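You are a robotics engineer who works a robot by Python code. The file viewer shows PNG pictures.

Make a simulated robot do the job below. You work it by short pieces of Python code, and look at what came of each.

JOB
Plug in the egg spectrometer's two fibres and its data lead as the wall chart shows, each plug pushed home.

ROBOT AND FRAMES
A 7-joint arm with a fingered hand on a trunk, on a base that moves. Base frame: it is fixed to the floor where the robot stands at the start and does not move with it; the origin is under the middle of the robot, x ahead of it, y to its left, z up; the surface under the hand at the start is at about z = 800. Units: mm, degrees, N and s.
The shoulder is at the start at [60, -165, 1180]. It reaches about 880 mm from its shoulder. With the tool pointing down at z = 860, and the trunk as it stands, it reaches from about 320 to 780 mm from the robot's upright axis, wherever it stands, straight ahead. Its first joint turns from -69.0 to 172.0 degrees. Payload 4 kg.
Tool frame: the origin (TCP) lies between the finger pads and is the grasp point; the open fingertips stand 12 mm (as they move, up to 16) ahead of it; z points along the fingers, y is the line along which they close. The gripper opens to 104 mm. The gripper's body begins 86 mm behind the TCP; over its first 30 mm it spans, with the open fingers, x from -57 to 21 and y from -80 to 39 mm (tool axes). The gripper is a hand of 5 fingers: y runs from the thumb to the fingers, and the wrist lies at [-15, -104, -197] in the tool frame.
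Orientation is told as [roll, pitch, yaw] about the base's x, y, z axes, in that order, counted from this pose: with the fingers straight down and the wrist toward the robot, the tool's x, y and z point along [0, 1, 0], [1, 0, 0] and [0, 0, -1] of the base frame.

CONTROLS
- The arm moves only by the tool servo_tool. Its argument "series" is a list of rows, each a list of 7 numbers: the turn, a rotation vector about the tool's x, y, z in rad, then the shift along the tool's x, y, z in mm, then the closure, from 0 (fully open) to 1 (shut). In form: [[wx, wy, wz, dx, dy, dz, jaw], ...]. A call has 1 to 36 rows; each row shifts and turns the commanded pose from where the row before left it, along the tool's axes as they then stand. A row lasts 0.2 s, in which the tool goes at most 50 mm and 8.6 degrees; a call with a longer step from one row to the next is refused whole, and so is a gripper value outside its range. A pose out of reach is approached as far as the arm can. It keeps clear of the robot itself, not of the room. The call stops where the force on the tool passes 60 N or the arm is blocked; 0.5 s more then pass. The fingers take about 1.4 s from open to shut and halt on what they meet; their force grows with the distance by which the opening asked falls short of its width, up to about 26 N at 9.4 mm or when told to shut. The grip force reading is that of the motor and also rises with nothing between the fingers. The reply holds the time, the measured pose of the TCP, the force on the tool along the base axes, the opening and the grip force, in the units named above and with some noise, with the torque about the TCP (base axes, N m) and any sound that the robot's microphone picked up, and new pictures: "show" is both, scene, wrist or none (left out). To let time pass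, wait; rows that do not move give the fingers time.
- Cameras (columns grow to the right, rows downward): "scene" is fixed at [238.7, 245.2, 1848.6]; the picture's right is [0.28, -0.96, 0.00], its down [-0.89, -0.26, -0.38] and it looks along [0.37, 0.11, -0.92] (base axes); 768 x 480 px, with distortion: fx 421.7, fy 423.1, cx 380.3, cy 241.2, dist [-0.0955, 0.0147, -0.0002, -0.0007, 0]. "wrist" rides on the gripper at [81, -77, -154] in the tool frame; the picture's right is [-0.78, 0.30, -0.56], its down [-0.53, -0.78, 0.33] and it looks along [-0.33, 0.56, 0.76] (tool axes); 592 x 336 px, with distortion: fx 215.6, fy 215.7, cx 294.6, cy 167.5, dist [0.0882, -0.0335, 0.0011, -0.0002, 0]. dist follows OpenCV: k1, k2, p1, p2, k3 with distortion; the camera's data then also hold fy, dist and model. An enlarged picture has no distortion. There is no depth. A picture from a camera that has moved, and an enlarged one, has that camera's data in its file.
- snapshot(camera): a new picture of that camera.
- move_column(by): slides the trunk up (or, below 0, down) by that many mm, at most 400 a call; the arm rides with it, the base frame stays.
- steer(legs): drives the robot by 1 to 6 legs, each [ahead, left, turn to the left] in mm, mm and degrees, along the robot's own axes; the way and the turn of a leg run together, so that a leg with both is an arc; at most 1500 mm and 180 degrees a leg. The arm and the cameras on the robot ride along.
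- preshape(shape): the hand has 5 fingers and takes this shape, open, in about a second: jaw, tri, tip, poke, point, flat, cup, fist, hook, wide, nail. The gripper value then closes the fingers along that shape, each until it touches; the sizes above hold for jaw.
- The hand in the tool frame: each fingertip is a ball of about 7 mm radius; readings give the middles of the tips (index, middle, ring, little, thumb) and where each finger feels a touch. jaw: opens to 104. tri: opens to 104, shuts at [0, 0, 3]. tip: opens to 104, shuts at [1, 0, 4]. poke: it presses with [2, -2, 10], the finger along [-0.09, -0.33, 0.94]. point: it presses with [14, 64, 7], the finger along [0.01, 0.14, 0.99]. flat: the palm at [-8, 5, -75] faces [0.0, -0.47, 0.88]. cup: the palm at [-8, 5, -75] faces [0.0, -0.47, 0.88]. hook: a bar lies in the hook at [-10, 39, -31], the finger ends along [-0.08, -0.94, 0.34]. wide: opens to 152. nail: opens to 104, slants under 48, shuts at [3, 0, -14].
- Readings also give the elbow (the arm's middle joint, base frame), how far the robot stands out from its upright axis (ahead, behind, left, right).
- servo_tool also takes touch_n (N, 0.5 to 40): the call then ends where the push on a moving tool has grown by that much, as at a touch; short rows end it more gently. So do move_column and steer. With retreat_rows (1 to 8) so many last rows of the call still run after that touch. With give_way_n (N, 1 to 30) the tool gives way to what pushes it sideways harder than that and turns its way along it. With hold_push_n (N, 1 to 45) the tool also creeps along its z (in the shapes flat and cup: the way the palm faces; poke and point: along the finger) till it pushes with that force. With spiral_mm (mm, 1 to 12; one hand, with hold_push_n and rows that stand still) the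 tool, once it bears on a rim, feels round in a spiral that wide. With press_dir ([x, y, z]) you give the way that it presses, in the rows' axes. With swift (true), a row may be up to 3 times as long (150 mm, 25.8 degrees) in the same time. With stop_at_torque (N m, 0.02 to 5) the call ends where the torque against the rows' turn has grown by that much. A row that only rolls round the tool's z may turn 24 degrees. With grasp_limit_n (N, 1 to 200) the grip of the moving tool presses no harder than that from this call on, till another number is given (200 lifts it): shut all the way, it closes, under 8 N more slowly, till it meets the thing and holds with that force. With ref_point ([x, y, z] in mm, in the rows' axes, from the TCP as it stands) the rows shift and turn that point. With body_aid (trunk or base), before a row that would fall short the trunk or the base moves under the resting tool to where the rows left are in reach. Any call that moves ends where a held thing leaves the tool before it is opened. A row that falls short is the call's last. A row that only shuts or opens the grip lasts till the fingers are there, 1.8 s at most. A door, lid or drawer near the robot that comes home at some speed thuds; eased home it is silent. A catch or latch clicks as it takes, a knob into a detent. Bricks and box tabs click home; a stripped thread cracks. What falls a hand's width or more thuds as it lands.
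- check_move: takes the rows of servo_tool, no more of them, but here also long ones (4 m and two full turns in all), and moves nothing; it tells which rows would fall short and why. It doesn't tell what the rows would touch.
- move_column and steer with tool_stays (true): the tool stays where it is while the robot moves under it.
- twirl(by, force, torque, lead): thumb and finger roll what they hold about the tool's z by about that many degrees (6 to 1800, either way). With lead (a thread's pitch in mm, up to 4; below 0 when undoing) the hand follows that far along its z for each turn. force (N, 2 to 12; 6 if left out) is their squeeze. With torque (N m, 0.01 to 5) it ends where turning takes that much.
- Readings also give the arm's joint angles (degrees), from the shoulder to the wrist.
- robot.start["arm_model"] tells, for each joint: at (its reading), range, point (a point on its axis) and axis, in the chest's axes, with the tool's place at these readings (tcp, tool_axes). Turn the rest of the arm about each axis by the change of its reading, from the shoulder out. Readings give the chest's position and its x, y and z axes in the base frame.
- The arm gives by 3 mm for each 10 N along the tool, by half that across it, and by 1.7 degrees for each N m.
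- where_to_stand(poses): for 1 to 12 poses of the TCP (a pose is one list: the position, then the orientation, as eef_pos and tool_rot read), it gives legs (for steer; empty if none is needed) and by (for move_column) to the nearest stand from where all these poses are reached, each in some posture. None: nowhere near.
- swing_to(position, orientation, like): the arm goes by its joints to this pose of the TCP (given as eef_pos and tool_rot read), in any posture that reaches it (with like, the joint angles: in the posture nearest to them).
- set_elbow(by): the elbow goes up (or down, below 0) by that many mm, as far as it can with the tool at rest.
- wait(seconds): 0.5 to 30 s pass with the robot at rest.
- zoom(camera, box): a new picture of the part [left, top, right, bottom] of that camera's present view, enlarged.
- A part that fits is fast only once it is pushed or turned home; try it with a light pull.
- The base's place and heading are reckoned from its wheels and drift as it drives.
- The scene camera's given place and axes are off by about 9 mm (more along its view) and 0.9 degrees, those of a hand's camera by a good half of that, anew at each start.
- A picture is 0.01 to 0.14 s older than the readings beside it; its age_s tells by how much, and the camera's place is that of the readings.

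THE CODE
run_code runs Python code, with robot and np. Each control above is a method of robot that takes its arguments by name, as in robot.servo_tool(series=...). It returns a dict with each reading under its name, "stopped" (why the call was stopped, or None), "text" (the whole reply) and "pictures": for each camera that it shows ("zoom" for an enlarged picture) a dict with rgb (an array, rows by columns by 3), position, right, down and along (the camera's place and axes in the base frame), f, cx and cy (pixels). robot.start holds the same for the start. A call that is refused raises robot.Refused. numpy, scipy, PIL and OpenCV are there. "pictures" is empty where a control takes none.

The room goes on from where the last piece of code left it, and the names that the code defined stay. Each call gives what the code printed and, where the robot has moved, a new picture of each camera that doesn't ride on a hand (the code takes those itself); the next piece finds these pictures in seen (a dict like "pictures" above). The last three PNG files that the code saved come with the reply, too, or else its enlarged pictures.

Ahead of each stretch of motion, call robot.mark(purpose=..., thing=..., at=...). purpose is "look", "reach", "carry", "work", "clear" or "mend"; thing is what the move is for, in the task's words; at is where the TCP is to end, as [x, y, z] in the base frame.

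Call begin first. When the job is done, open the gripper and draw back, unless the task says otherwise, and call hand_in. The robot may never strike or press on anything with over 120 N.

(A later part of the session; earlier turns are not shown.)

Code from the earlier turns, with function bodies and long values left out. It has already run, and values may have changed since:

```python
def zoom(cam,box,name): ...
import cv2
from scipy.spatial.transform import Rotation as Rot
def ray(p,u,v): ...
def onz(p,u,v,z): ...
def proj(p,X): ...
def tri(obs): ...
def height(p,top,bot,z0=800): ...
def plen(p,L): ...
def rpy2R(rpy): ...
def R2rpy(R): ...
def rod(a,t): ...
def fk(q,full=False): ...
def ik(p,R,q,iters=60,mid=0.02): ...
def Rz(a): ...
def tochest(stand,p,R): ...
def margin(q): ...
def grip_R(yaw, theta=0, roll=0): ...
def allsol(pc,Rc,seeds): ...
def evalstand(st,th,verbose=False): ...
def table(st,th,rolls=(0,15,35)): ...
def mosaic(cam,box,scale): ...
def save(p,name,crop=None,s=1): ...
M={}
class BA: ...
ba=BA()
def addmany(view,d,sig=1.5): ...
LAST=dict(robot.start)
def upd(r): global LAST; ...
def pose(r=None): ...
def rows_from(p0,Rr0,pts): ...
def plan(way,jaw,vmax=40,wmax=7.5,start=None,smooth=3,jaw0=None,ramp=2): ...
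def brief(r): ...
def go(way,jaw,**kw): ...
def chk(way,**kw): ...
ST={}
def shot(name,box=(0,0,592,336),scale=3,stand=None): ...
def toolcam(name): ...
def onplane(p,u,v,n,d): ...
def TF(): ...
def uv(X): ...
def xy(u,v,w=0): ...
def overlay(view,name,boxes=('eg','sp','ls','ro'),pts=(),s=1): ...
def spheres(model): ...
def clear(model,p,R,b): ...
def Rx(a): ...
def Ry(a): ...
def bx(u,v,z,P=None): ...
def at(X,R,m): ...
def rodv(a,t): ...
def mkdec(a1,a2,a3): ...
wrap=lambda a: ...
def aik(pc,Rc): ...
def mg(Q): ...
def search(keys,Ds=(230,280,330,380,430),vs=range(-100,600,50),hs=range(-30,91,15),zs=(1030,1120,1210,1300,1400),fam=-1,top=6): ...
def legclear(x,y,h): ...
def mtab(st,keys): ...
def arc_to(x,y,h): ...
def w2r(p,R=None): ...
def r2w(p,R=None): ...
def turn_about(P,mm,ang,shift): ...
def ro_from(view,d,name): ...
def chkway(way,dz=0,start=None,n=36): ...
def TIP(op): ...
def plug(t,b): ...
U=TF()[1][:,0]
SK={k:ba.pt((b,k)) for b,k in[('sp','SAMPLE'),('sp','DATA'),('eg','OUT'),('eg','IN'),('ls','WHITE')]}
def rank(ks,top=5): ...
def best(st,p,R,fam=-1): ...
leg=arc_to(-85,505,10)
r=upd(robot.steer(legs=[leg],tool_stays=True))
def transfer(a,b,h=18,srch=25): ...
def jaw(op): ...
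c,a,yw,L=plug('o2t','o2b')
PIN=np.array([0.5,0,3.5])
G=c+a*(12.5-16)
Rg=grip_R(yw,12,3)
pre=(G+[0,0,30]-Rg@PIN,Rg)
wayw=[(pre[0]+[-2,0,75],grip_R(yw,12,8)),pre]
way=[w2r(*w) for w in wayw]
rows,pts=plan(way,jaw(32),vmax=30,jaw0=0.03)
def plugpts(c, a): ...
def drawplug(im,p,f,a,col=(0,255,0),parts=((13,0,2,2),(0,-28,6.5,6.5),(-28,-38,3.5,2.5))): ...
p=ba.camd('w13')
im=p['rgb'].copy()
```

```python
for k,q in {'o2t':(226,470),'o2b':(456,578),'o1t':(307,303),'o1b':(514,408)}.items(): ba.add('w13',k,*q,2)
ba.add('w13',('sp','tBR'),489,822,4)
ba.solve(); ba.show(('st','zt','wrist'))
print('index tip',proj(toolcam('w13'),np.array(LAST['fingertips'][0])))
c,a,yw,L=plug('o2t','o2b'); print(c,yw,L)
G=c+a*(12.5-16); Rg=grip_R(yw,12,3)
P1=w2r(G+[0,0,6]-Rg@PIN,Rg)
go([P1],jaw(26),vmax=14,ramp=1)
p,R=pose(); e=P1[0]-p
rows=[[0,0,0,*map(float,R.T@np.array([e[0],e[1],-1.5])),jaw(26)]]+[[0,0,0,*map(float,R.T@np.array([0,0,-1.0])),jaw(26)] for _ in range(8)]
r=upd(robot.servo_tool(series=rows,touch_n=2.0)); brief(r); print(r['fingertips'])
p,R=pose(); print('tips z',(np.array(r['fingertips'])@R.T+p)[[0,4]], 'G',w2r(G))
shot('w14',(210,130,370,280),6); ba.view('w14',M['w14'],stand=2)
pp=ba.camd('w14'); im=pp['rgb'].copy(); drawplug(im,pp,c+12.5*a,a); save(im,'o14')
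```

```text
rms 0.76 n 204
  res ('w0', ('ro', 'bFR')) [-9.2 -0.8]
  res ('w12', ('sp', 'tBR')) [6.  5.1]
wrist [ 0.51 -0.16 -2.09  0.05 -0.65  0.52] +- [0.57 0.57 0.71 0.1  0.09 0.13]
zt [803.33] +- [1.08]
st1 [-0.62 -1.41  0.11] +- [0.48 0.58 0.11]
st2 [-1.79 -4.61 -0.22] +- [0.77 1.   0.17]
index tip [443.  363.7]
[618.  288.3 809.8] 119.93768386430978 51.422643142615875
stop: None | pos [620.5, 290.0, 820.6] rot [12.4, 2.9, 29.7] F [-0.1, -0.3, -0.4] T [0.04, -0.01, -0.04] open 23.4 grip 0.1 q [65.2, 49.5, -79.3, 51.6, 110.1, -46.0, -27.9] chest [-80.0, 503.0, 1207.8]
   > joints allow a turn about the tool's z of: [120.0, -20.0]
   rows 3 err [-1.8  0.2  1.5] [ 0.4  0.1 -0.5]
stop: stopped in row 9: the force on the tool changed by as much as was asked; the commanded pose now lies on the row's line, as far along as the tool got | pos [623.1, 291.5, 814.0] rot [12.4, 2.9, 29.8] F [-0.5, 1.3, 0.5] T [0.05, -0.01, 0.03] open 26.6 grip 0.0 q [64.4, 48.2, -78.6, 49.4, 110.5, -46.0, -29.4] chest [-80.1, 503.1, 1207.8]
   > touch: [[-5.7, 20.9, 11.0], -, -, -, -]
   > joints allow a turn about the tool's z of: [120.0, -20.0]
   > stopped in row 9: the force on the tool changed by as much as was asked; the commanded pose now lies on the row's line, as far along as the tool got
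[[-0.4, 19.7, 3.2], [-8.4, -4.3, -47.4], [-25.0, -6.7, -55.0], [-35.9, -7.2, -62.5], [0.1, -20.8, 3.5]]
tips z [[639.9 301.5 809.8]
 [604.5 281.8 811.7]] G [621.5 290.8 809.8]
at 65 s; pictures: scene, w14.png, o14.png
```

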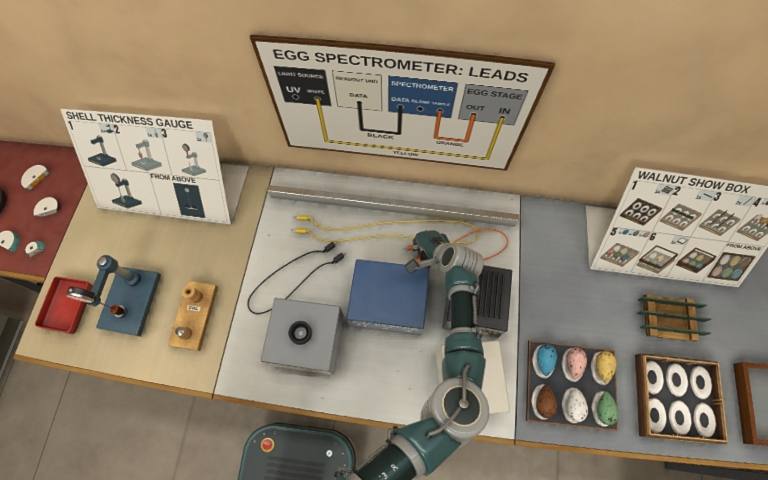

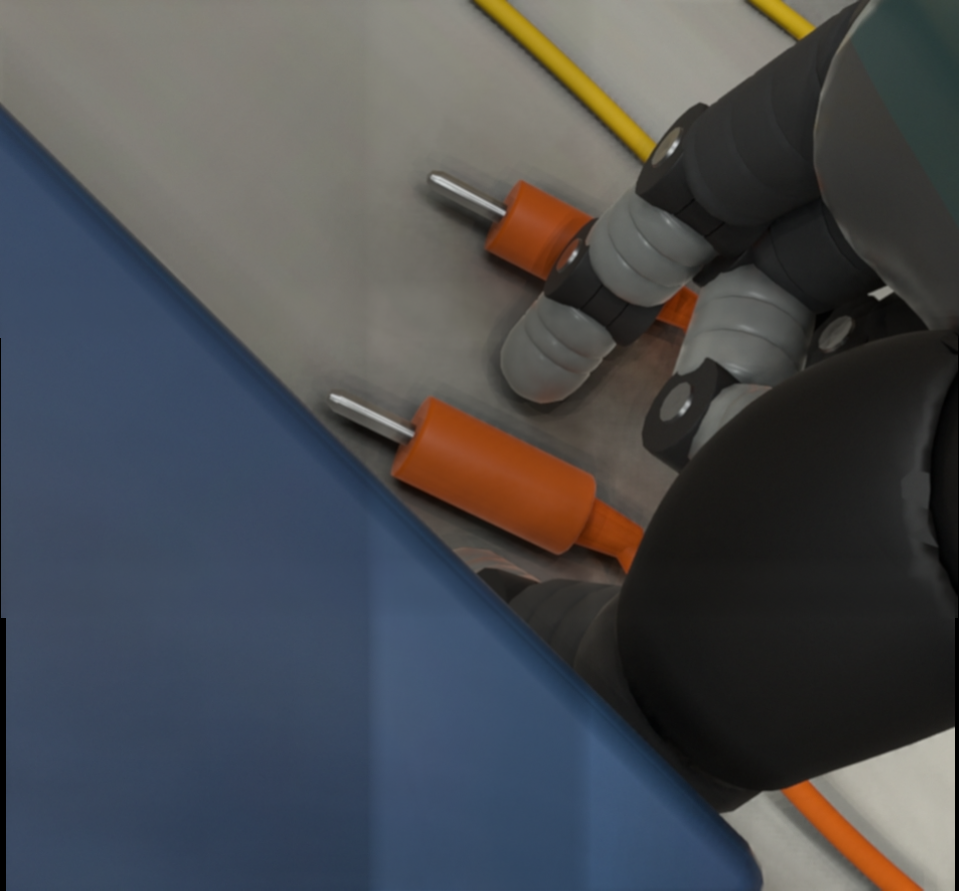

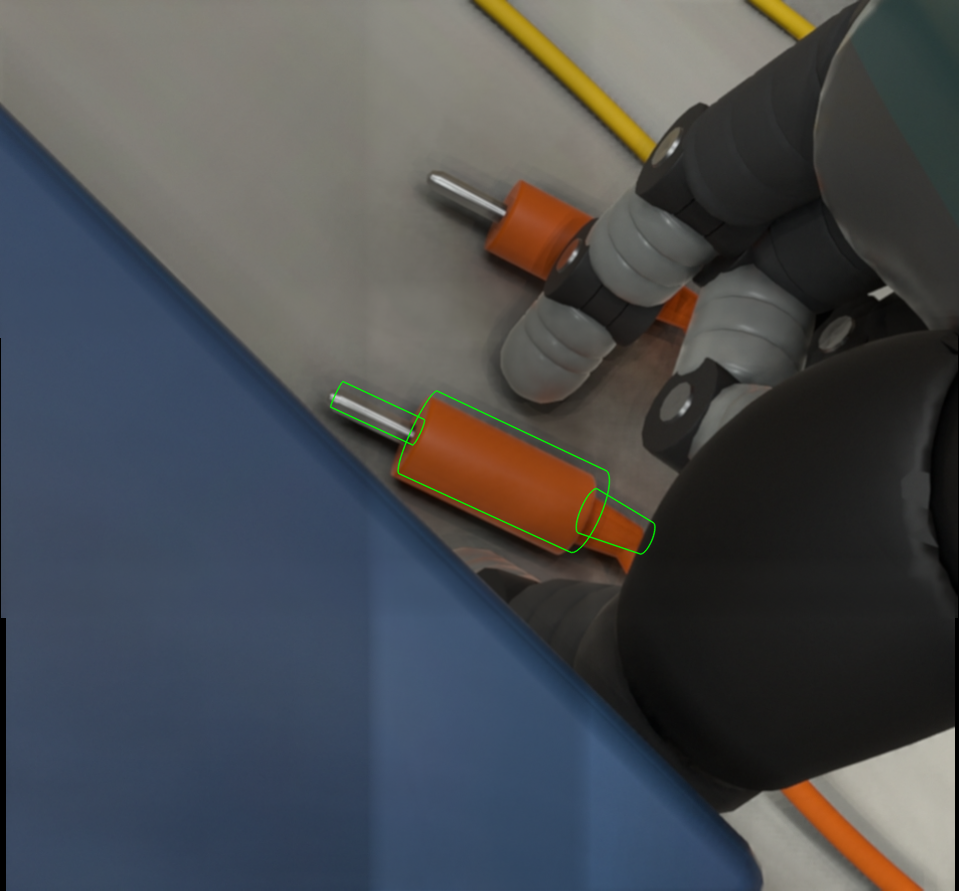

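```python
ba.extra.append(lambda P,c:[(P['zt'][0]-801.2)/0.7])
p,R=pose()
r=upd(robot.servo_tool(series=[[0,0,0,0,-1.0,0.3,jaw(18)],[0,0,0,0,0,0,1.0]],grasp_limit_n=200)); brief(r); print(r['fingertips'])
shot('w15',(210,130,370,280),6)
if r['finger_force']>8:
    robot.mark(purpose='carry',thing='orange fibre',at=[float(v) for v in w2r(SK['SAMPLE']-16*U)])
    p,R=pose(); go([(p+[3,1,25],R)],1.0,vmax=10,ramp=1); print(LAST['fingertips'])
    shot('w16',(210,130,370,280),6)
```

```text
stop: None | pos [622.0, 290.6, 816.6] rot [12.4, 2.7, 29.7] F [-0.9, 0.5, 7.0] T [0.01, 0.03, 0.02] open 12.3 grip 24.6 q [64.5, 48.6, -78.6, 49.9, 110.5, -46.0, -29.1] chest [-83.1, 503.1, 1207.6]
   > touch: [[-2.1, 4.7, 7.8], -, -, -, [-2.3, -5.1, 5.9]]
   > joints allow a turn about the tool's z of: [120.0, -20.0]
[[1.0, 6.9, 2.7], [-8.7, -3.2, -55.2], [-24.5, -7.1, -61.6], [-36.5, -7.5, -68.3], [0.4, -6.0, 0.2]]
stop: stopped in row 4: the held thing left the tool; the commanded pose is now the measured one | pos [623.1, 290.0, 827.0] rot [12.4, 2.9, 29.8] F [-0.9, 0.2, -0.5] T [-0.02, 0.02, -0.01] open 0.1 grip 21.2 q [65.3, 49.2, -78.2, 51.2, 109.2, -47.0, -27.6] chest [-81.4, 501.7, 1208.0]
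   > joints allow a turn about the tool's z of: [120.0, -20.0]
   > stopped in row 4: the held thing left the tool; the commanded pose is now the measured one
   rows 4 err [ -1.9  -1.6 -14.6] [-0.1  0.2  0.1]
[[1.4, 5.7, 5.2], [-9.4, -4.6, -47.6], [-25.0, -7.2, -54.6], [-36.5, -8.0, -62.4], [0.1, -6.1, 2.8]]
at 68 s; pictures: scene, w15.png, w16.png
```

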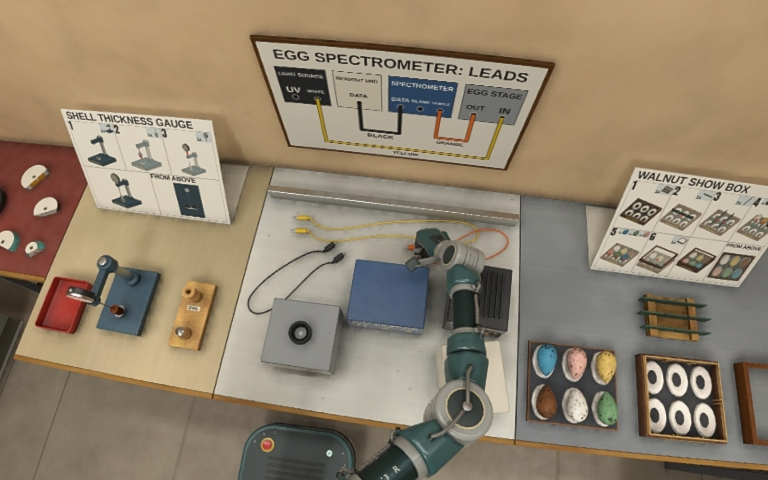

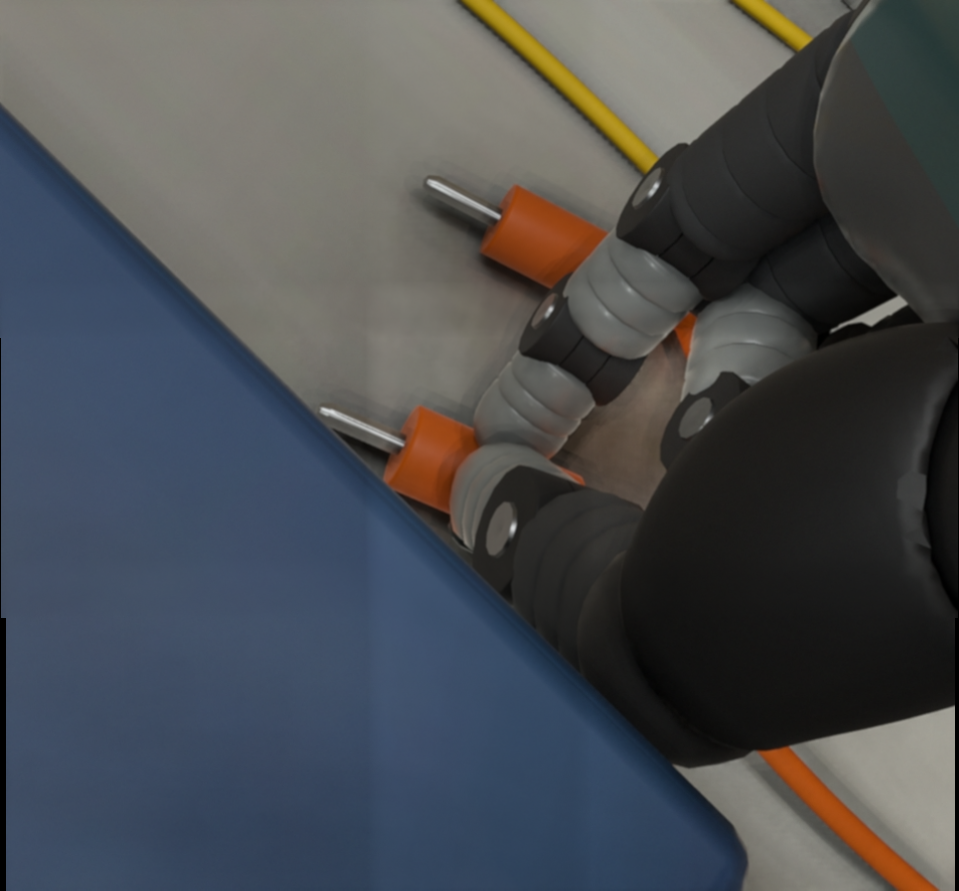

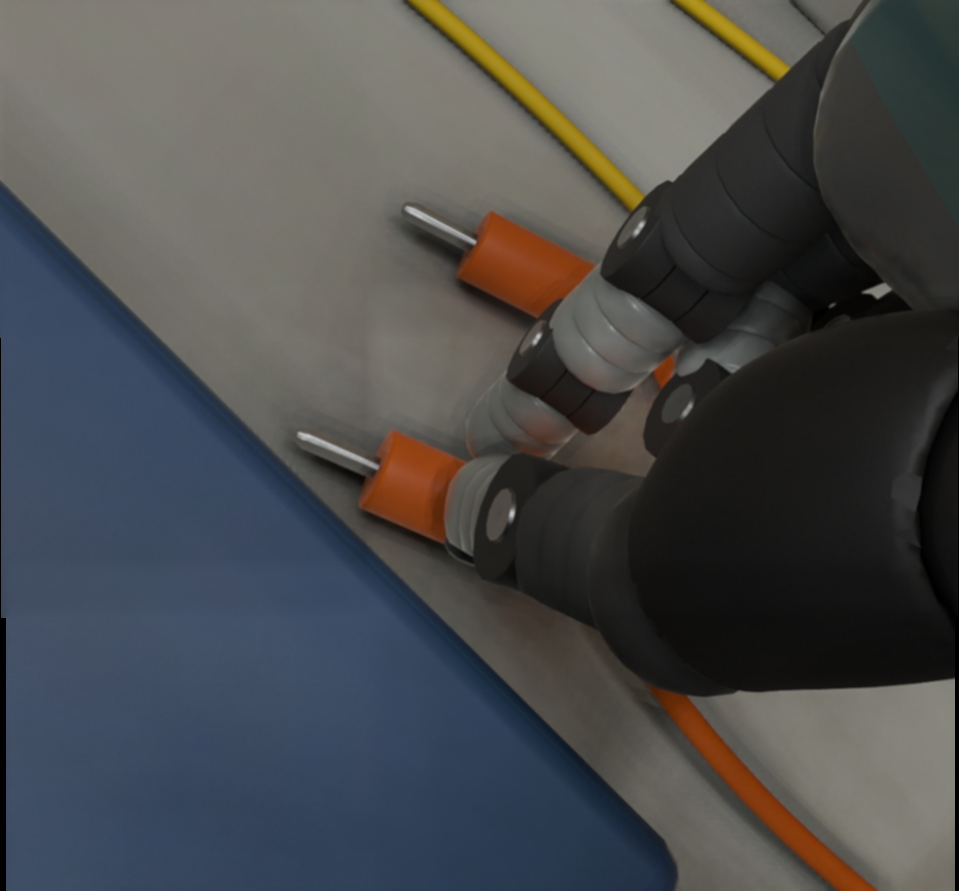

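```python
robot.mark(purpose='mend',thing='orange fibre',at=[float(v) for v in w2r(G+[0,0,105])])
p,R=pose(); go([(p+[4,1,90],R)],1.0,vmax=35,ramp=1)
r=upd(robot.preshape(shape='nail')); print(r['fingertips'],r['opening'])
p,R=pose(); Rn=w2r(G,grip_R(yw,6,4))[1]
go([(p+[0,0,-25],Rn)],jaw(24),vmax=4,ramp=0); print(LAST['fingertips'])
shot('w17',(190,110,400,290),5); ba.view('w17',M['w17'],stand=2)
M['s17']=mosaic('scene',[385,205,513,285],6); save(M['s17'],'s17')
```

```text
stop: None | pos [627.7, 290.2, 915.6] rot [12.4, 2.9, 29.7] F [0.3, -0.4, 0.2] T [-0.01, -0.01, 0.02] open 0.1 grip 25.7 q [74.3, 53.4, -79.2, 58.3, 105.5, -54.0, -19.3] chest [-81.0, 502.9, 1208.9]
   > joints allow a turn about the tool's z of: [120.0, -30.0]
   rows 4 err [ 0.6 -0.8 -1.4] [ 0.   0.  -0.1]
[[-0.1, 53.8, 4.4], [-7.5, -3.6, -49.0], [-24.4, -5.8, -58.5], [-37.8, -7.4, -65.1], [-0.2, -53.7, 2.6]] 94.6
stop: None | pos [626.4, 291.1, 891.8] rot [6.1, 4.2, 30.4] F [1.0, -0.5, 0.1] T [0.01, 0.0, 0.0] open 24.0 grip 0.1 q [73.7, 53.1, -81.9, 61.3, 98.4, -50.2, -16.1] chest [-81.2, 503.0, 1208.9]
   > joints allow a turn about the tool's z of: [130.0, -40.0]
   rows 7 err [-1.1  0.8  1.4] [-0.   0.2  0.2]
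[[3.2, 16.9, -13.9], [-8.0, -3.7, -47.7], [-25.4, -7.6, -55.6], [-36.2, -8.1, -62.6], [3.3, -21.1, -15.6]]
at 72 s; pictures: scene, w17.png, s17.png
```

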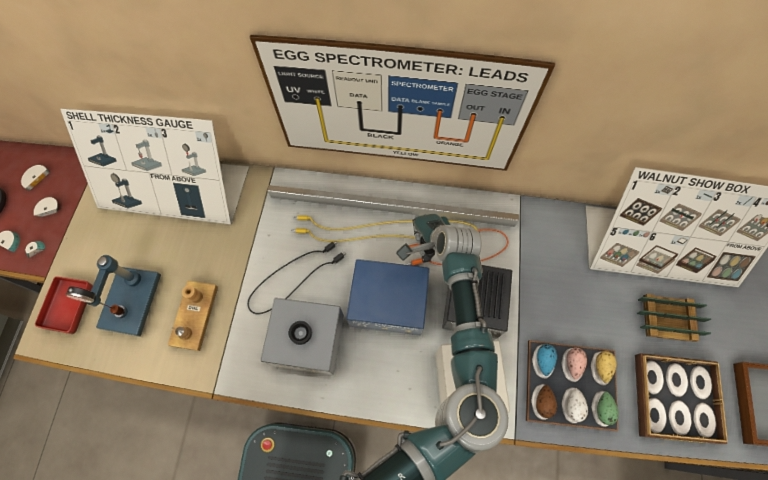

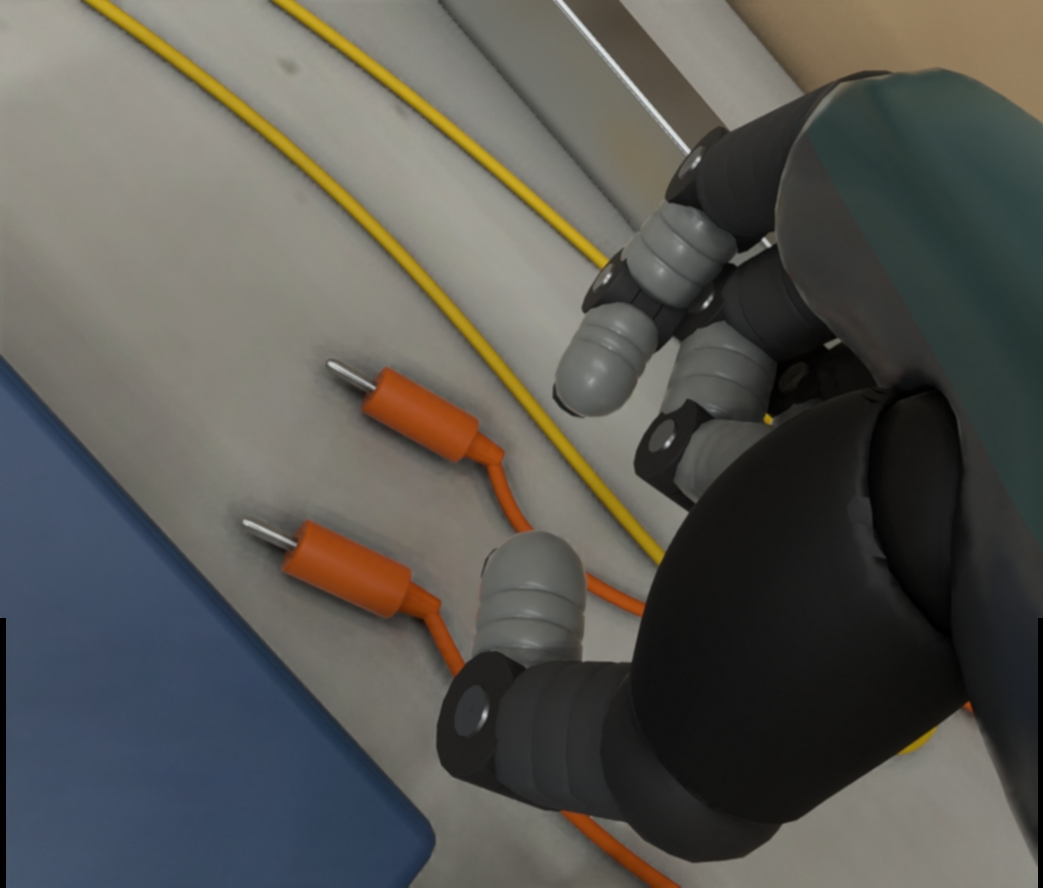

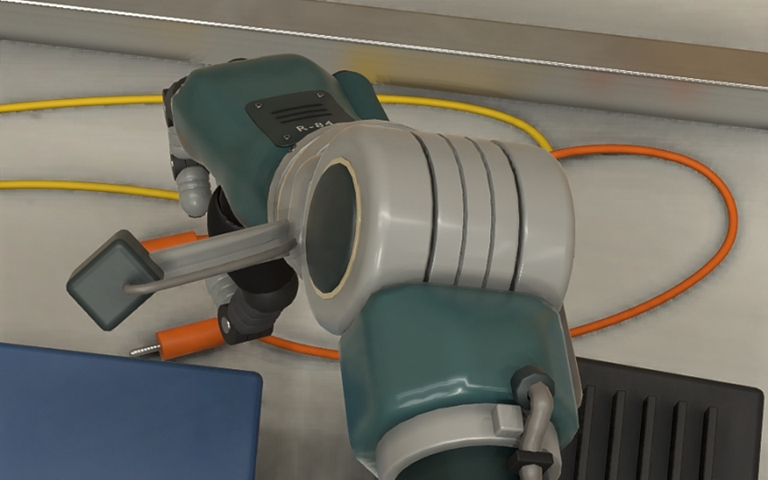

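```python
tc=toolcam('w17')
for n,q,xx in [('th hub',(473,712),14),('th MCP',(700,790),2),('thenar',(790,620),0),('idx DIP',(604,281),11),('idx PIP',(689,166),15),('idx ball',(595,378),3.2),('th ball',(535,578),3.3),('idx nail',(563,408),6),('th nail',(485,562),8)]: print(n,onplane(tc,*q,[1,0,0],xx))
print(proj(tc,np.array(LAST['fingertips'])))
ba.extra[-1]=lambda P,c:[(P['zt'][0]-800.3)/0.6]
ba.obs=[o for o in ba.obs if o[:2] not in[('w12',('sp','tBR'))]]
ba.add('w17','o1t',327,362,2); ba.add('w17','o1b',502,455,2); ba.add('w17','m2',288,67,2); ba.add('w17',('sp','tBR'),441,836,4)
ba.addpt('w17','o2t_',242,521,z=806.8); ba.addpt('w17','o2b_',438,608,z=806.8)
ba.add('w14','o2t',328,398,2); ba.add('w14','o1t',427,175,2)
ba.extra.append(lambda P,c:[(P['p_'+k][2]-P['zt'][0]-6.5)/0.3 for k in('o2t_','o2b_')])
ba.solve(); ba.show(('st','zt','wrist','scene','dim'))
c,a,yw,L=plug('o2t_','o2b_'); print(c,yw,L,uv(c),plug('o1t','o1b'))
```

```text
th hub [ 14.  -53.4 -39.3]
th MCP [  2.  -57.4 -66.9]
thenar [  0.  -39.4 -73.4]
idx DIP [ 11.   16.8 -31.8]
idx PIP [ 15.   26.3 -53.5]
idx ball [  3.2   5.3 -24.3]
th ball [  3.3 -29.5 -25. ]
idx nail [  6.   -1.5 -22.3]
th nail [  8.  -28.1 -17.7]
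[[576.1 339.3]
 [736.3 424.6]
 [859.3 494.6]
 [951.6 524.2]
 [516.6 535.4]]
rms 0.72 n 211
  res ('w0', ('ro', 'bFR')) [-9.6 -0.6]
  res ('w8', ('eg', 'bFR')) [-3.5  3. ]
scene [-13.38   4.3   -1.76   0.26  -0.82   0.26] +- [2.45 2.33 1.55 0.13 0.14 0.16]
wrist [ 0.62 -0.39 -1.42  0.04 -0.72  0.51] +- [0.56 0.55 0.65 0.1  0.08 0.12]
zt [801.06] +- [0.62]
dim_eg [156.47 147.91  87.3 ] +- [0.47 0.45 0.72]
dim_sp [177.79 147.83  87.04] +- [0.54 0.49 0.81]
dim_ls [138.47 147.97  95.84] +- [0.7  0.93 1.46]
dim_ro [128.03 148.36 121.71] +- [0.38 0.42 0.7 ]
st1 [-0.59 -1.15  0.1 ] +- [0.48 0.57 0.11]
st2 [-1.34 -4.09 -0.2 ] +- [0.74 0.98 0.16]
[616.4 288.  807.6] 122.23020504266574 51.732130200386266 [ 188.6 -148.5    6.5] (array([654.4, 308.9, 807.6]), array([-0.5,  0.9,  0. ]), np.float64(120.1601631295636), np.float64(51.77606467539092))
at 72 s; pictures: none, as the robot has not moved
```

```python
def nominal():
    O=[];Cs=[]
    for n in ST:
        p=M[n]; pt,Rt=pose(ST[n]); O.append(Rt.T@(p['position']-pt)); Cs.append(Rt.T@np.stack([p['right'],p['down'],p['along']],1))
    U_,_,Vt=np.linalg.svd(np.mean(Cs,0)); return np.mean(O,0),U_@Vt,np.std(O,0)
O0,C0,sd=nominal(); print(O0,sd,C0.T.round(4).tolist())
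def toolcam(name,P=None):
    d=(P or ba.P)['wrist']; q=dict(M[name]); C=C0@Rot.from_rotvec(np.radians(d[3:])).as_matrix()
    q.update(position=O0+C0@d[:3],right=C[:,0],down=C[:,1],along=C[:,2]); return q
def toolw(name):
    o,C=ba.cam(name); tc=toolcam(name); Ct=np.stack([tc['right'],tc['down'],tc['along']],1); R=C@Ct.T; return o-R@tc['position'],R
tc=toolcam('w17')
for n,q,xx in [('th hub',(473,712),14),('th MCP',(700,790),2),('thenar',(790,620),0),('idx DIP',(604,281),11),('idx PIP',(689,166),15),('idx ball',(596,376),3.2),('th ball',(536,580),3.3),('idx nail',(563,408),6),('th nail',(485,562),8)]: print(n,onplane(tc,*q,[1,0,0],xx))
print(proj(tc,np.array(LAST['fingertips']))[[0,4]])
for n in('w1','w11','w13'): print(n,proj(toolcam(n),np.array(ST[n]['fingertips']))[[0,4]].ravel())
for n in('w14','w15'): 
    pw,Rw=r2w(*pose(ST[n])); print(n,'plug axis in tool',Rw.T@(plug('o2t','o2b')[0]-3.5*a-pw))
```

```text
[  81.6  -77.1 -153.3] [0.8 0.9 1.9] [[-0.7768, 0.2986, -0.5545], [-0.5347, -0.7779, 0.3301], [-0.3328, 0.5529, 0.7639]]
th hub [ 14.  -45.9 -28.4]
th MCP [  2.  -50.3 -59.4]
thenar [  0.  -31.3 -66.2]
idx DIP [ 11.   29.9 -19.8]
idx PIP [ 15.   40.7 -42.8]
idx ball [  3.2  17.1 -13.1]
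th ball [  3.3 -21.  -14.6]
idx nail [  6.    9.6 -10.6]
th nail [  8.  -18.9  -5.6]
[[598.4 375.5]
 [539.6 579.8]]
w1 [979.4 392.6 818.8 979.5]
w11 [753.3 406.9 629.2 789.7]
w13 [459.3 386.  391.6 618.9]
w14 plug axis in tool [-1.4 -1.   6.4]
w15 plug axis in tool [-1.7  0.5  8.9]
at 72 s; pictures: none, as the robot has not moved
```

```python
O=[]
for n in ST:
    p=M[n]; pt,Rt=pose(ST[n]); O.append(Rt.T@(p['position']-pt))
print(np.array(O).T); r=robot.snapshot(camera='wrist'); print(r.keys())
O0=np.median(O,0); print(O0)
def NAIL(op):
    h=op/2+7; k=h-19
    return [[((3.2,h-1,-13.5),7),((4,30+k*0.8,-20),8),((7,41+k*0.5,-43),9),((12,38,-83),11)],[((-8,-4,-48),7),((-10,5,-33),8),((-10,31,-36),9),((-10,40,-86),11)],
    [((-25,-7,-55),7),((-26,2,-42),8),((-28,25,-40),9),((-30,36,-84),11)],[((-36,-8,-62),7),((-39,-2,-50),8),((-43,18,-46),9),((-47,25,-78),11)],
    [((3.3,-h-1,-15),8),((3,-46-k*0.8,-28),11),((2,-50-k*0.5,-59),14),((0,-33-k*0.2,-70),19),((0,-29,-92),20)],
    [((5,30,-85),17),((5,-45,-118),17)],[((-42,22,-80),16),((-38,-45,-118),18)],[((-15,-58,-136),38),((-15,-104,-197),48)],[((81,-77,-154),22),((40,-90,-165),10)]]
NP=np.array([3.2,-1,-14.])
def clearseg(model,p,R,A,Bq,r):
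    S=spheres(model); X=S[:,:3]@R.T+p; d=Bq-A; t=np.clip((X-A)@d/(d@d),0,1); dd=np.linalg.norm(X-A-t[:,None]*d,axis=1)-S[:,3]-r; i=dd.argmin(); return round(float(dd[i]),1),int(S[i,4])
c1,a1,_,_=plug('o1t','o1b')
for dy in(15,20,25,30,35):
  for ro in(0,4):
    Rg=grip_R(yw+dy,0,ro); G=c+a*(12.5-16)+[0,0,1.5]; pp=G-Rg@NP; mod=NAIL(26)
    print(dy,ro,[clear(mod,pp,Rg,b) for b in('sp','ls')],'o1',clearseg(mod,pp,Rg,c1+8*a1,c1-11*a1,6.5),'o2',clearseg(mod,pp,Rg,c+8*a,c-11*a,6.5),[round(best((-81,503,10.3,z),*w2r(pp,Rg))[0]) for z in(1208,1150,1100)])
```

```text
[[  82.    81.    81.7   82.5   80.5   82.3   80.    82.2   83.    81.8   81.4   81.4   82.1   81.1   82.    81.3   80.5]
 [ -77.7  -76.5  -75.7  -75.9  -76.8  -77.9  -75.   -77.6  -77.6  -76.1  -77.5  -78.3  -76.6  -77.8  -78.   -77.6  -77.9]
 [-153.7 -153.8 -153.1 -152.8 -153.4 -152.5 -146.8 -154.9 -153.8 -154.8 -152.2 -155.3 -155.3 -151.7 -154.6 -152.8 -154.4]]
dict_keys(['stopped', 'text', 'taken', 'pictures'])
[  81.7  -77.6 -153.7]
15 0 [(-7.3, 4), (11.6, 7)] o1 (0.6, 0) o2 (5.0, 4) [48, 55, 60]
15 4 [(-6.7, 4), (18.3, 7)] o1 (-0.7, 0) o2 (5.1, 4) [46, 54, 58]
20 0 [(-3.4, 4), (9.9, 7)] o1 (1.6, 0) o2 (4.5, 4) [43, 52, 56]
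20 4 [(-2.8, 4), (16.9, 7)] o1 (0.4, 0) o2 (4.6, 4) [42, 50, 55]
25 0 [(0.6, 4), (8.5, 7)] o1 (3.2, 0) o2 (3.9, 4) [39, 48, 53]
25 4 [(1.2, 4), (15.8, 7)] o1 (2.1, 0) o2 (4.0, 4) [38, 47, 52]
30 0 [(4.3, 4), (7.4, 7)] o1 (5.1, 0) o2 (3.2, 4) [33, 43, 49]
30 4 [(4.9, 4), (15.0, 7)] o1 (4.2, 0) o2 (3.4, 4) [33, 43, 48]
35 0 [(7.9, 4), (6.7, 7)] o1 (7.4, 0) o2 (2.6, 4) [26, 39, 44]
35 4 [(8.6, 4), (14.8, 7)] o1 (6.6, 0) o2 (2.7, 4) [27, 38, 44]
at 72 s; pictures: none, as the robot has not moved
```

```python
for k in ba.prior:
    if k.startswith('v_'): ba.prior[k]=(np.zeros(6),np.array([.6,.6,.6,.15,.15,.15]))
def jawn(op): return float(1-op/104)
Rg=grip_R(yw+30,0,2.5); G=c+a*(12.5-16)+[0,0,1.5]; Pg=(G-Rg@NP,Rg)
wayw=[(Pg[0]+[6,2,92],Rg),(Pg[0]+[2,1,50],Rg),(Pg[0]+[0,0,15],Rg)]; way=[w2r(*w) for w in wayw]
rows,pts=plan(way,jawn(27),vmax=16,wmax=7)
for pp,RR,j in pts: print(pp,[clear(NAIL(27),*r2w(pp,RR),b) for b in('sp','ls','table')])
r=chk(way+[w2r(*Pg)])
if 'every row' in r['text']:
    robot.mark(purpose='reach',thing='orange fibre',at=[float(v) for v in w2r(Pg[0])])
    go(way,jawn(27),vmax=16,wmax=7); print(LAST['fingertips'])
    shot('w18',(210,130,370,280),6); ba.view('w18',M['w18'],stand=2)
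    pp=ba.camd('w18'); im=pp['rgb'].copy(); drawplug(im,pp,c+12.5*a,a); save(im,'o18')
```

```text
[626.6 291.1 891.5] [(23.4, 4), (61.6, 4), (95.8, 0)]
[626.9 291.  890.8] [(23.2, 4), (58.5, 4), (95.2, 0)]
[627.3 291.  889.8] [(22.9, 4), (54.2, 4), (94.4, 0)]
[627.7 290.9 888.2] [(22.6, 4), (49.9, 4), (92.8, 0)]
[627.9 290.7 884.4] [(21.2, 4), (45.2, 4), (89.0, 0)]
[627.2 290.4 871.8] [(14.6, 4), (39.8, 4), (76.4, 0)]
[625.8 290.  856.4] [(9.6, 4), (36.7, 4), (61.0, 0)]
[624.6 289.6 841. ] [(7.4, 4), (33.9, 4), (45.5, 0)]
[623.6 289.2 825.5] [(5.4, 4), (33.3, 4), (30.1, 0)]
[623.  288.9 815.2] [(4.9, 4), (28.3, 7), (19.8, 0)]
[622.7 288.7 810. ] [(4.7, 4), (23.9, 7), (14.6, 0)]
9 rows: every row is in reach
fingertips at the last pose, as now bent (base frame): [[629.0, 305.0, 807.0], [630.0, 283.0, 842.0], [643.0, 273.0, 850.0], [653.0, 267.0, 856.0], [612.0, 271.0, 810.0]]
stop: None | pos [623.7, 288.5, 807.2] rot [-0.1, 2.5, 62.3] F [-0.4, 0.8, -1.4] T [-0.01, 0.02, 0.04] open 27.7 grip 0.0 q [65.1, 42.2, -74.2, 38.7, 112.8, -58.8, -70.3] chest [-81.1, 501.6, 1206.1]
   > joints allow a turn about the tool's z of: [30.0, -10.0]
   rows 11 err [ 1.  -0.2 -2.8] [-0.  -0.1 -0.1]
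[[2.8, 21.1, -14.1], [-7.8, -4.0, -48.0], [-25.5, -6.7, -55.3], [-36.2, -8.1, -62.6], [1.9, -21.6, -14.9]]
at 75 s; pictures: scene, w18.png, o18.png
```

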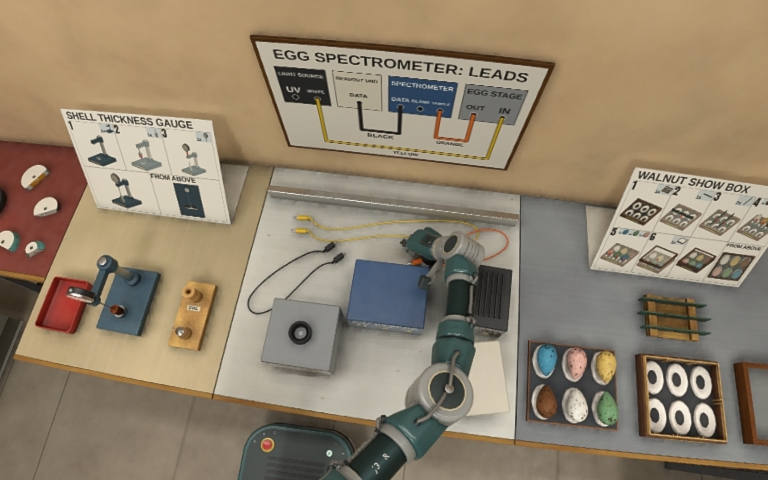

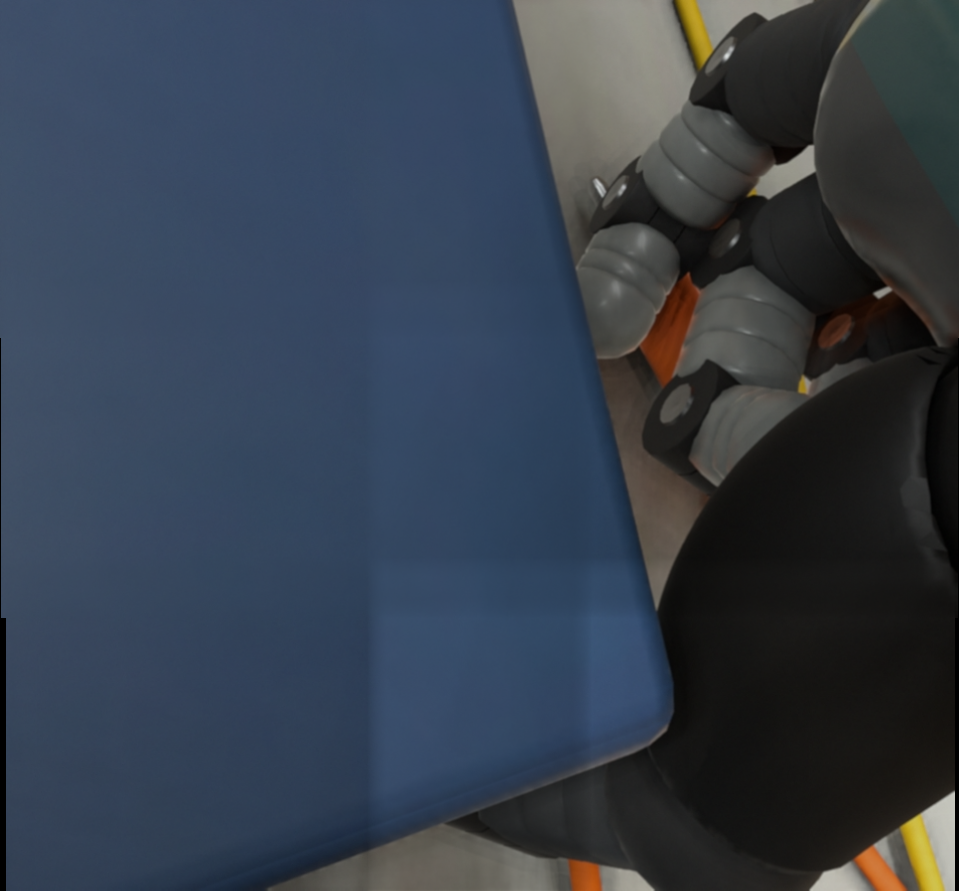

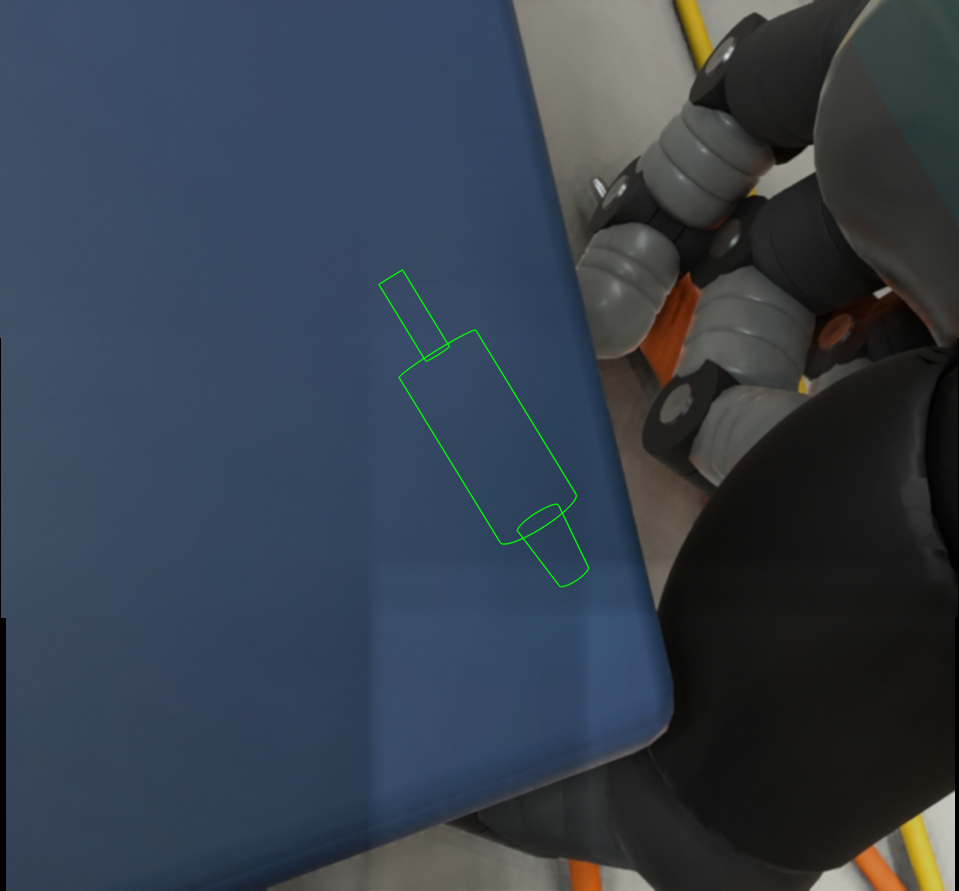

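```python
print('o1 tip predicted',proj(ba.camd('w18'),ba.pt('o1t')),'seen (596,179)')
p,R=pose(); tgt=w2r(Pg[0]+[0,0,3.5]); 
go([(tgt,R)],jawn(27),vmax=4,ramp=0,touch_n=3)
if not LAST['stopped']:
    r=upd(robot.servo_tool(series=[[0,0,0,0,0,0,jawn(27)]]*5,hold_push_n=3)); brief(r); print(r['fingertips'])
```

```text
o1 tip predicted [591.5 167.4] seen (596,179)
stop: None | pos [623.3, 287.4, 799.3] rot [-0.1, 2.6, 62.4] F [0.1, 0.2, 0.2] T [0.03, 0.01, -0.02] open 27.7 grip 0.1 q [64.3, 41.5, -73.8, 37.5, 113.0, -58.5, -71.3] chest [-81.0, 501.7, 1206.1]
   > joints allow a turn about the tool's z of: [30.0, -10.0]
   rows 3 err [ 0.6 -1.3  0.8] [-0.1  0.   0.1]
stop: None | pos [622.9, 288.2, 794.2] rot [-0.1, 2.4, 62.4] F [-0.2, 1.2, 0.9] T [0.01, -0.01, 0.02] open 28.1 grip 0.0 q [63.9, 40.7, -73.4, 36.1, 113.1, -58.4, -72.4] chest [-81.1, 501.7, 1206.1]
   > mean force: [0.1, -0.23, -0.12]
   > touch: [[5.8, 17.4, -7.2], -, -, -, -]
   > joints allow a turn about the tool's z of: [30.0, -10.0]
[[2.8, 21.1, -14.1], [-7.8, -4.0, -48.0], [-25.5, -6.7, -55.3], [-36.2, -8.1, -62.6], [1.9, -21.6, -14.9]]
at 78 s; pictures: scene
```

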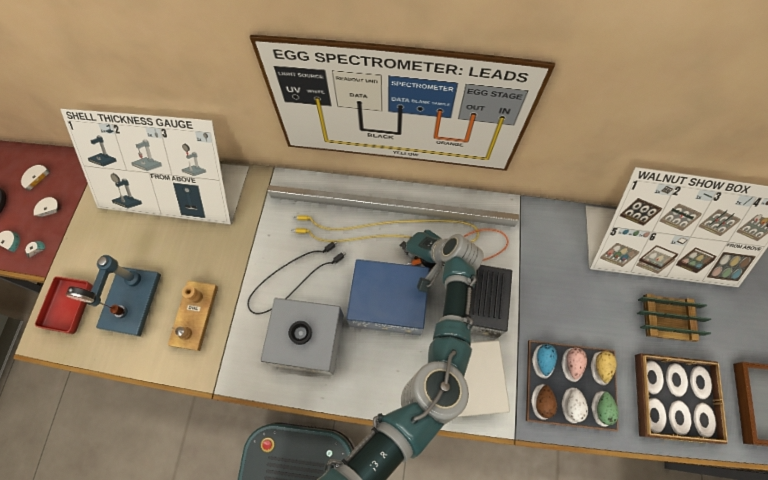

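```python
r=upd(robot.servo_tool(series=[[float(np.radians(-1.2)),0,0,0,0.1,0.4,jawn(27)]]*2+[[0,0,0,0,0,0,jawn(27)]]*4,hold_push_n=3,ref_point=[3,0,-7])); brief(r)
r=upd(robot.servo_tool(series=[[0,0,0,0,0,0,1.0]]*3,hold_push_n=3,grasp_limit_n=5)); brief(r); print(r['fingertips'])
M['s19']=mosaic('scene',[385,205,513,285],6); save(M['s19'],'s19')
```

```text
stop: None | pos [622.8, 288.1, 792.5] rot [-0.3, 0.0, 62.4] F [0.2, 0.4, 3.8] T [0.07, -0.01, 0.02] open 27.1 grip 0.0 q [62.5, 41.2, -71.4, 36.0, 115.0, -57.8, -74.9] chest [-82.3, 502.1, 1206.1]
   > mean force: [-0.2, 0.19, 4.01]
   > touch: [[5.3, 15.9, -6.4], -, -, -, -]
   > joints allow a turn about the tool's z of: [30.0, -10.0]
stop: None | pos [624.0, 288.4, 791.7] rot [-0.2, 0.0, 62.3] F [0.1, 1.5, 2.3] T [0.02, -0.02, -0.01] open 13.2 grip 4.7 q [62.5, 41.0, -71.3, 35.8, 115.0, -57.9, -74.9] chest [-81.0, 502.8, 1206.3]
   > mean force: [0.75, 0.79, 3.09]
   > touch: [[5.4, 10.7, -10.1], -, -, -, [0.7, -7.6, -15.6]]
   > joints allow a turn about the tool's z of: [30.0, -10.0]
[[3.6, 10.9, -15.3], [-7.7, -4.8, -48.3], [-24.5, -6.0, -56.7], [-37.9, -7.9, -62.9], [2.6, -14.7, -16.5]]
at 80 s; pictures: scene, s19.png
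```

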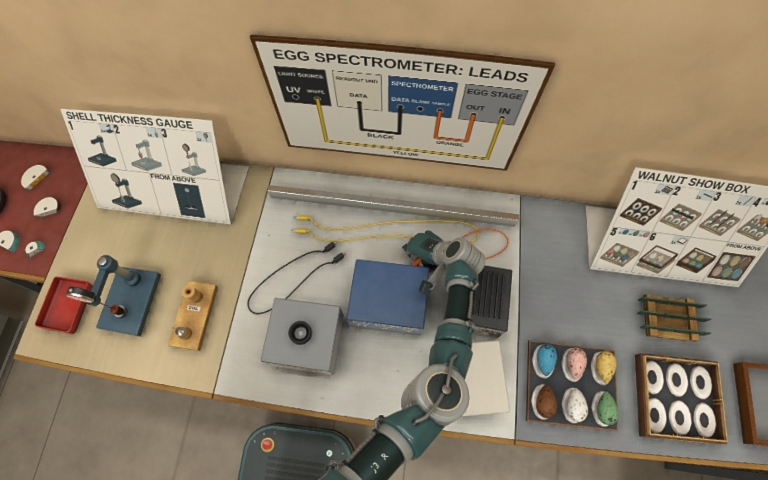

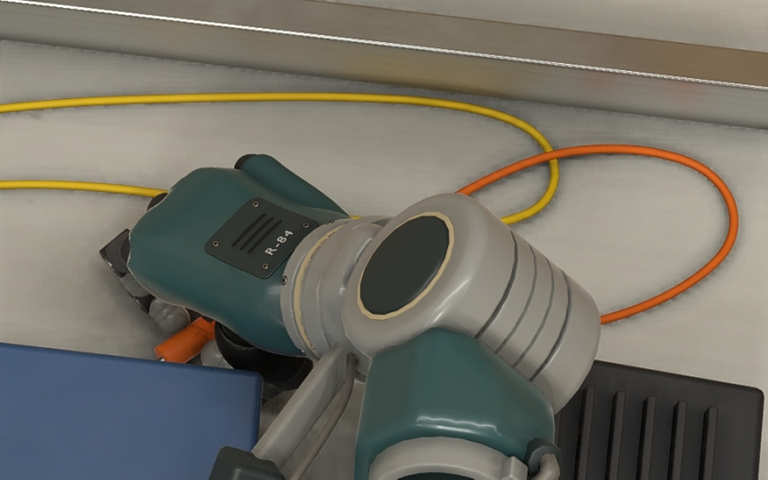

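```python
robot.mark(purpose='carry',thing='orange fibre',at=[float(v) for v in w2r(SK['SAMPLE']-16*U)])
r=upd(robot.servo_tool(series=[[0,0,0,0,0.5,-4,1.0],[0,0,0,0,1,-5,1.0],[0,0,0,0,1,-3,1.0]],grasp_limit_n=10)); brief(r); print(r['fingertips'])
if not r['stopped']:
    r=upd(robot.servo_tool(series=[[0,0,0,0,1,-3,1.0],[0,0,0,0,1,-3,1.0],[0,0,0,0,0,0,1.0]],grasp_limit_n=18)); brief(r); print(r['fingertips'])
M['s20']=mosaic('scene',[385,205,513,285],6); save(M['s20'],'s20')
```

```text
stop: None | pos [624.1, 290.4, 803.3] rot [-0.3, 0.1, 62.4] F [0.2, -0.6, 0.2] T [0.04, -0.02, 0.0] open 8.1 grip 9.8 q [63.3, 42.2, -71.5, 38.2, 114.1, -58.1, -72.8] chest [-80.8, 502.5, 1206.3]
   > touch: [[4.1, 4.8, -14.2], -, -, -, [2.2, -8.2, -13.7]]
   > joints allow a turn about the tool's z of: [30.0, -10.0]
[[3.0, 10.2, -14.6], [-8.2, -2.8, -57.9], [-25.3, -6.0, -65.0], [-36.8, -6.1, -69.4], [2.0, -13.4, -14.6]]
stop: None | pos [625.7, 291.8, 809.5] rot [-0.4, 0.1, 62.3] F [-0.3, 0.2, -0.6] T [0.01, -0.01, 0.0] open 6.6 grip 17.7 q [63.7, 42.6, -71.6, 39.3, 113.6, -58.2, -71.6] chest [-80.8, 502.5, 1206.3]
   > touch: [[3.1, 4.1, -12.7], -, -, -, [2.2, -7.6, -14.3]]
   > joints allow a turn about the tool's z of: [30.0, -10.0]
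[[4.0, 9.7, -14.0], [-8.3, -2.3, -57.5], [-24.6, -3.5, -65.5], [-36.8, -6.1, -69.4], [2.0, -13.4, -14.6]]
at 82 s; pictures: scene, s20.png
```

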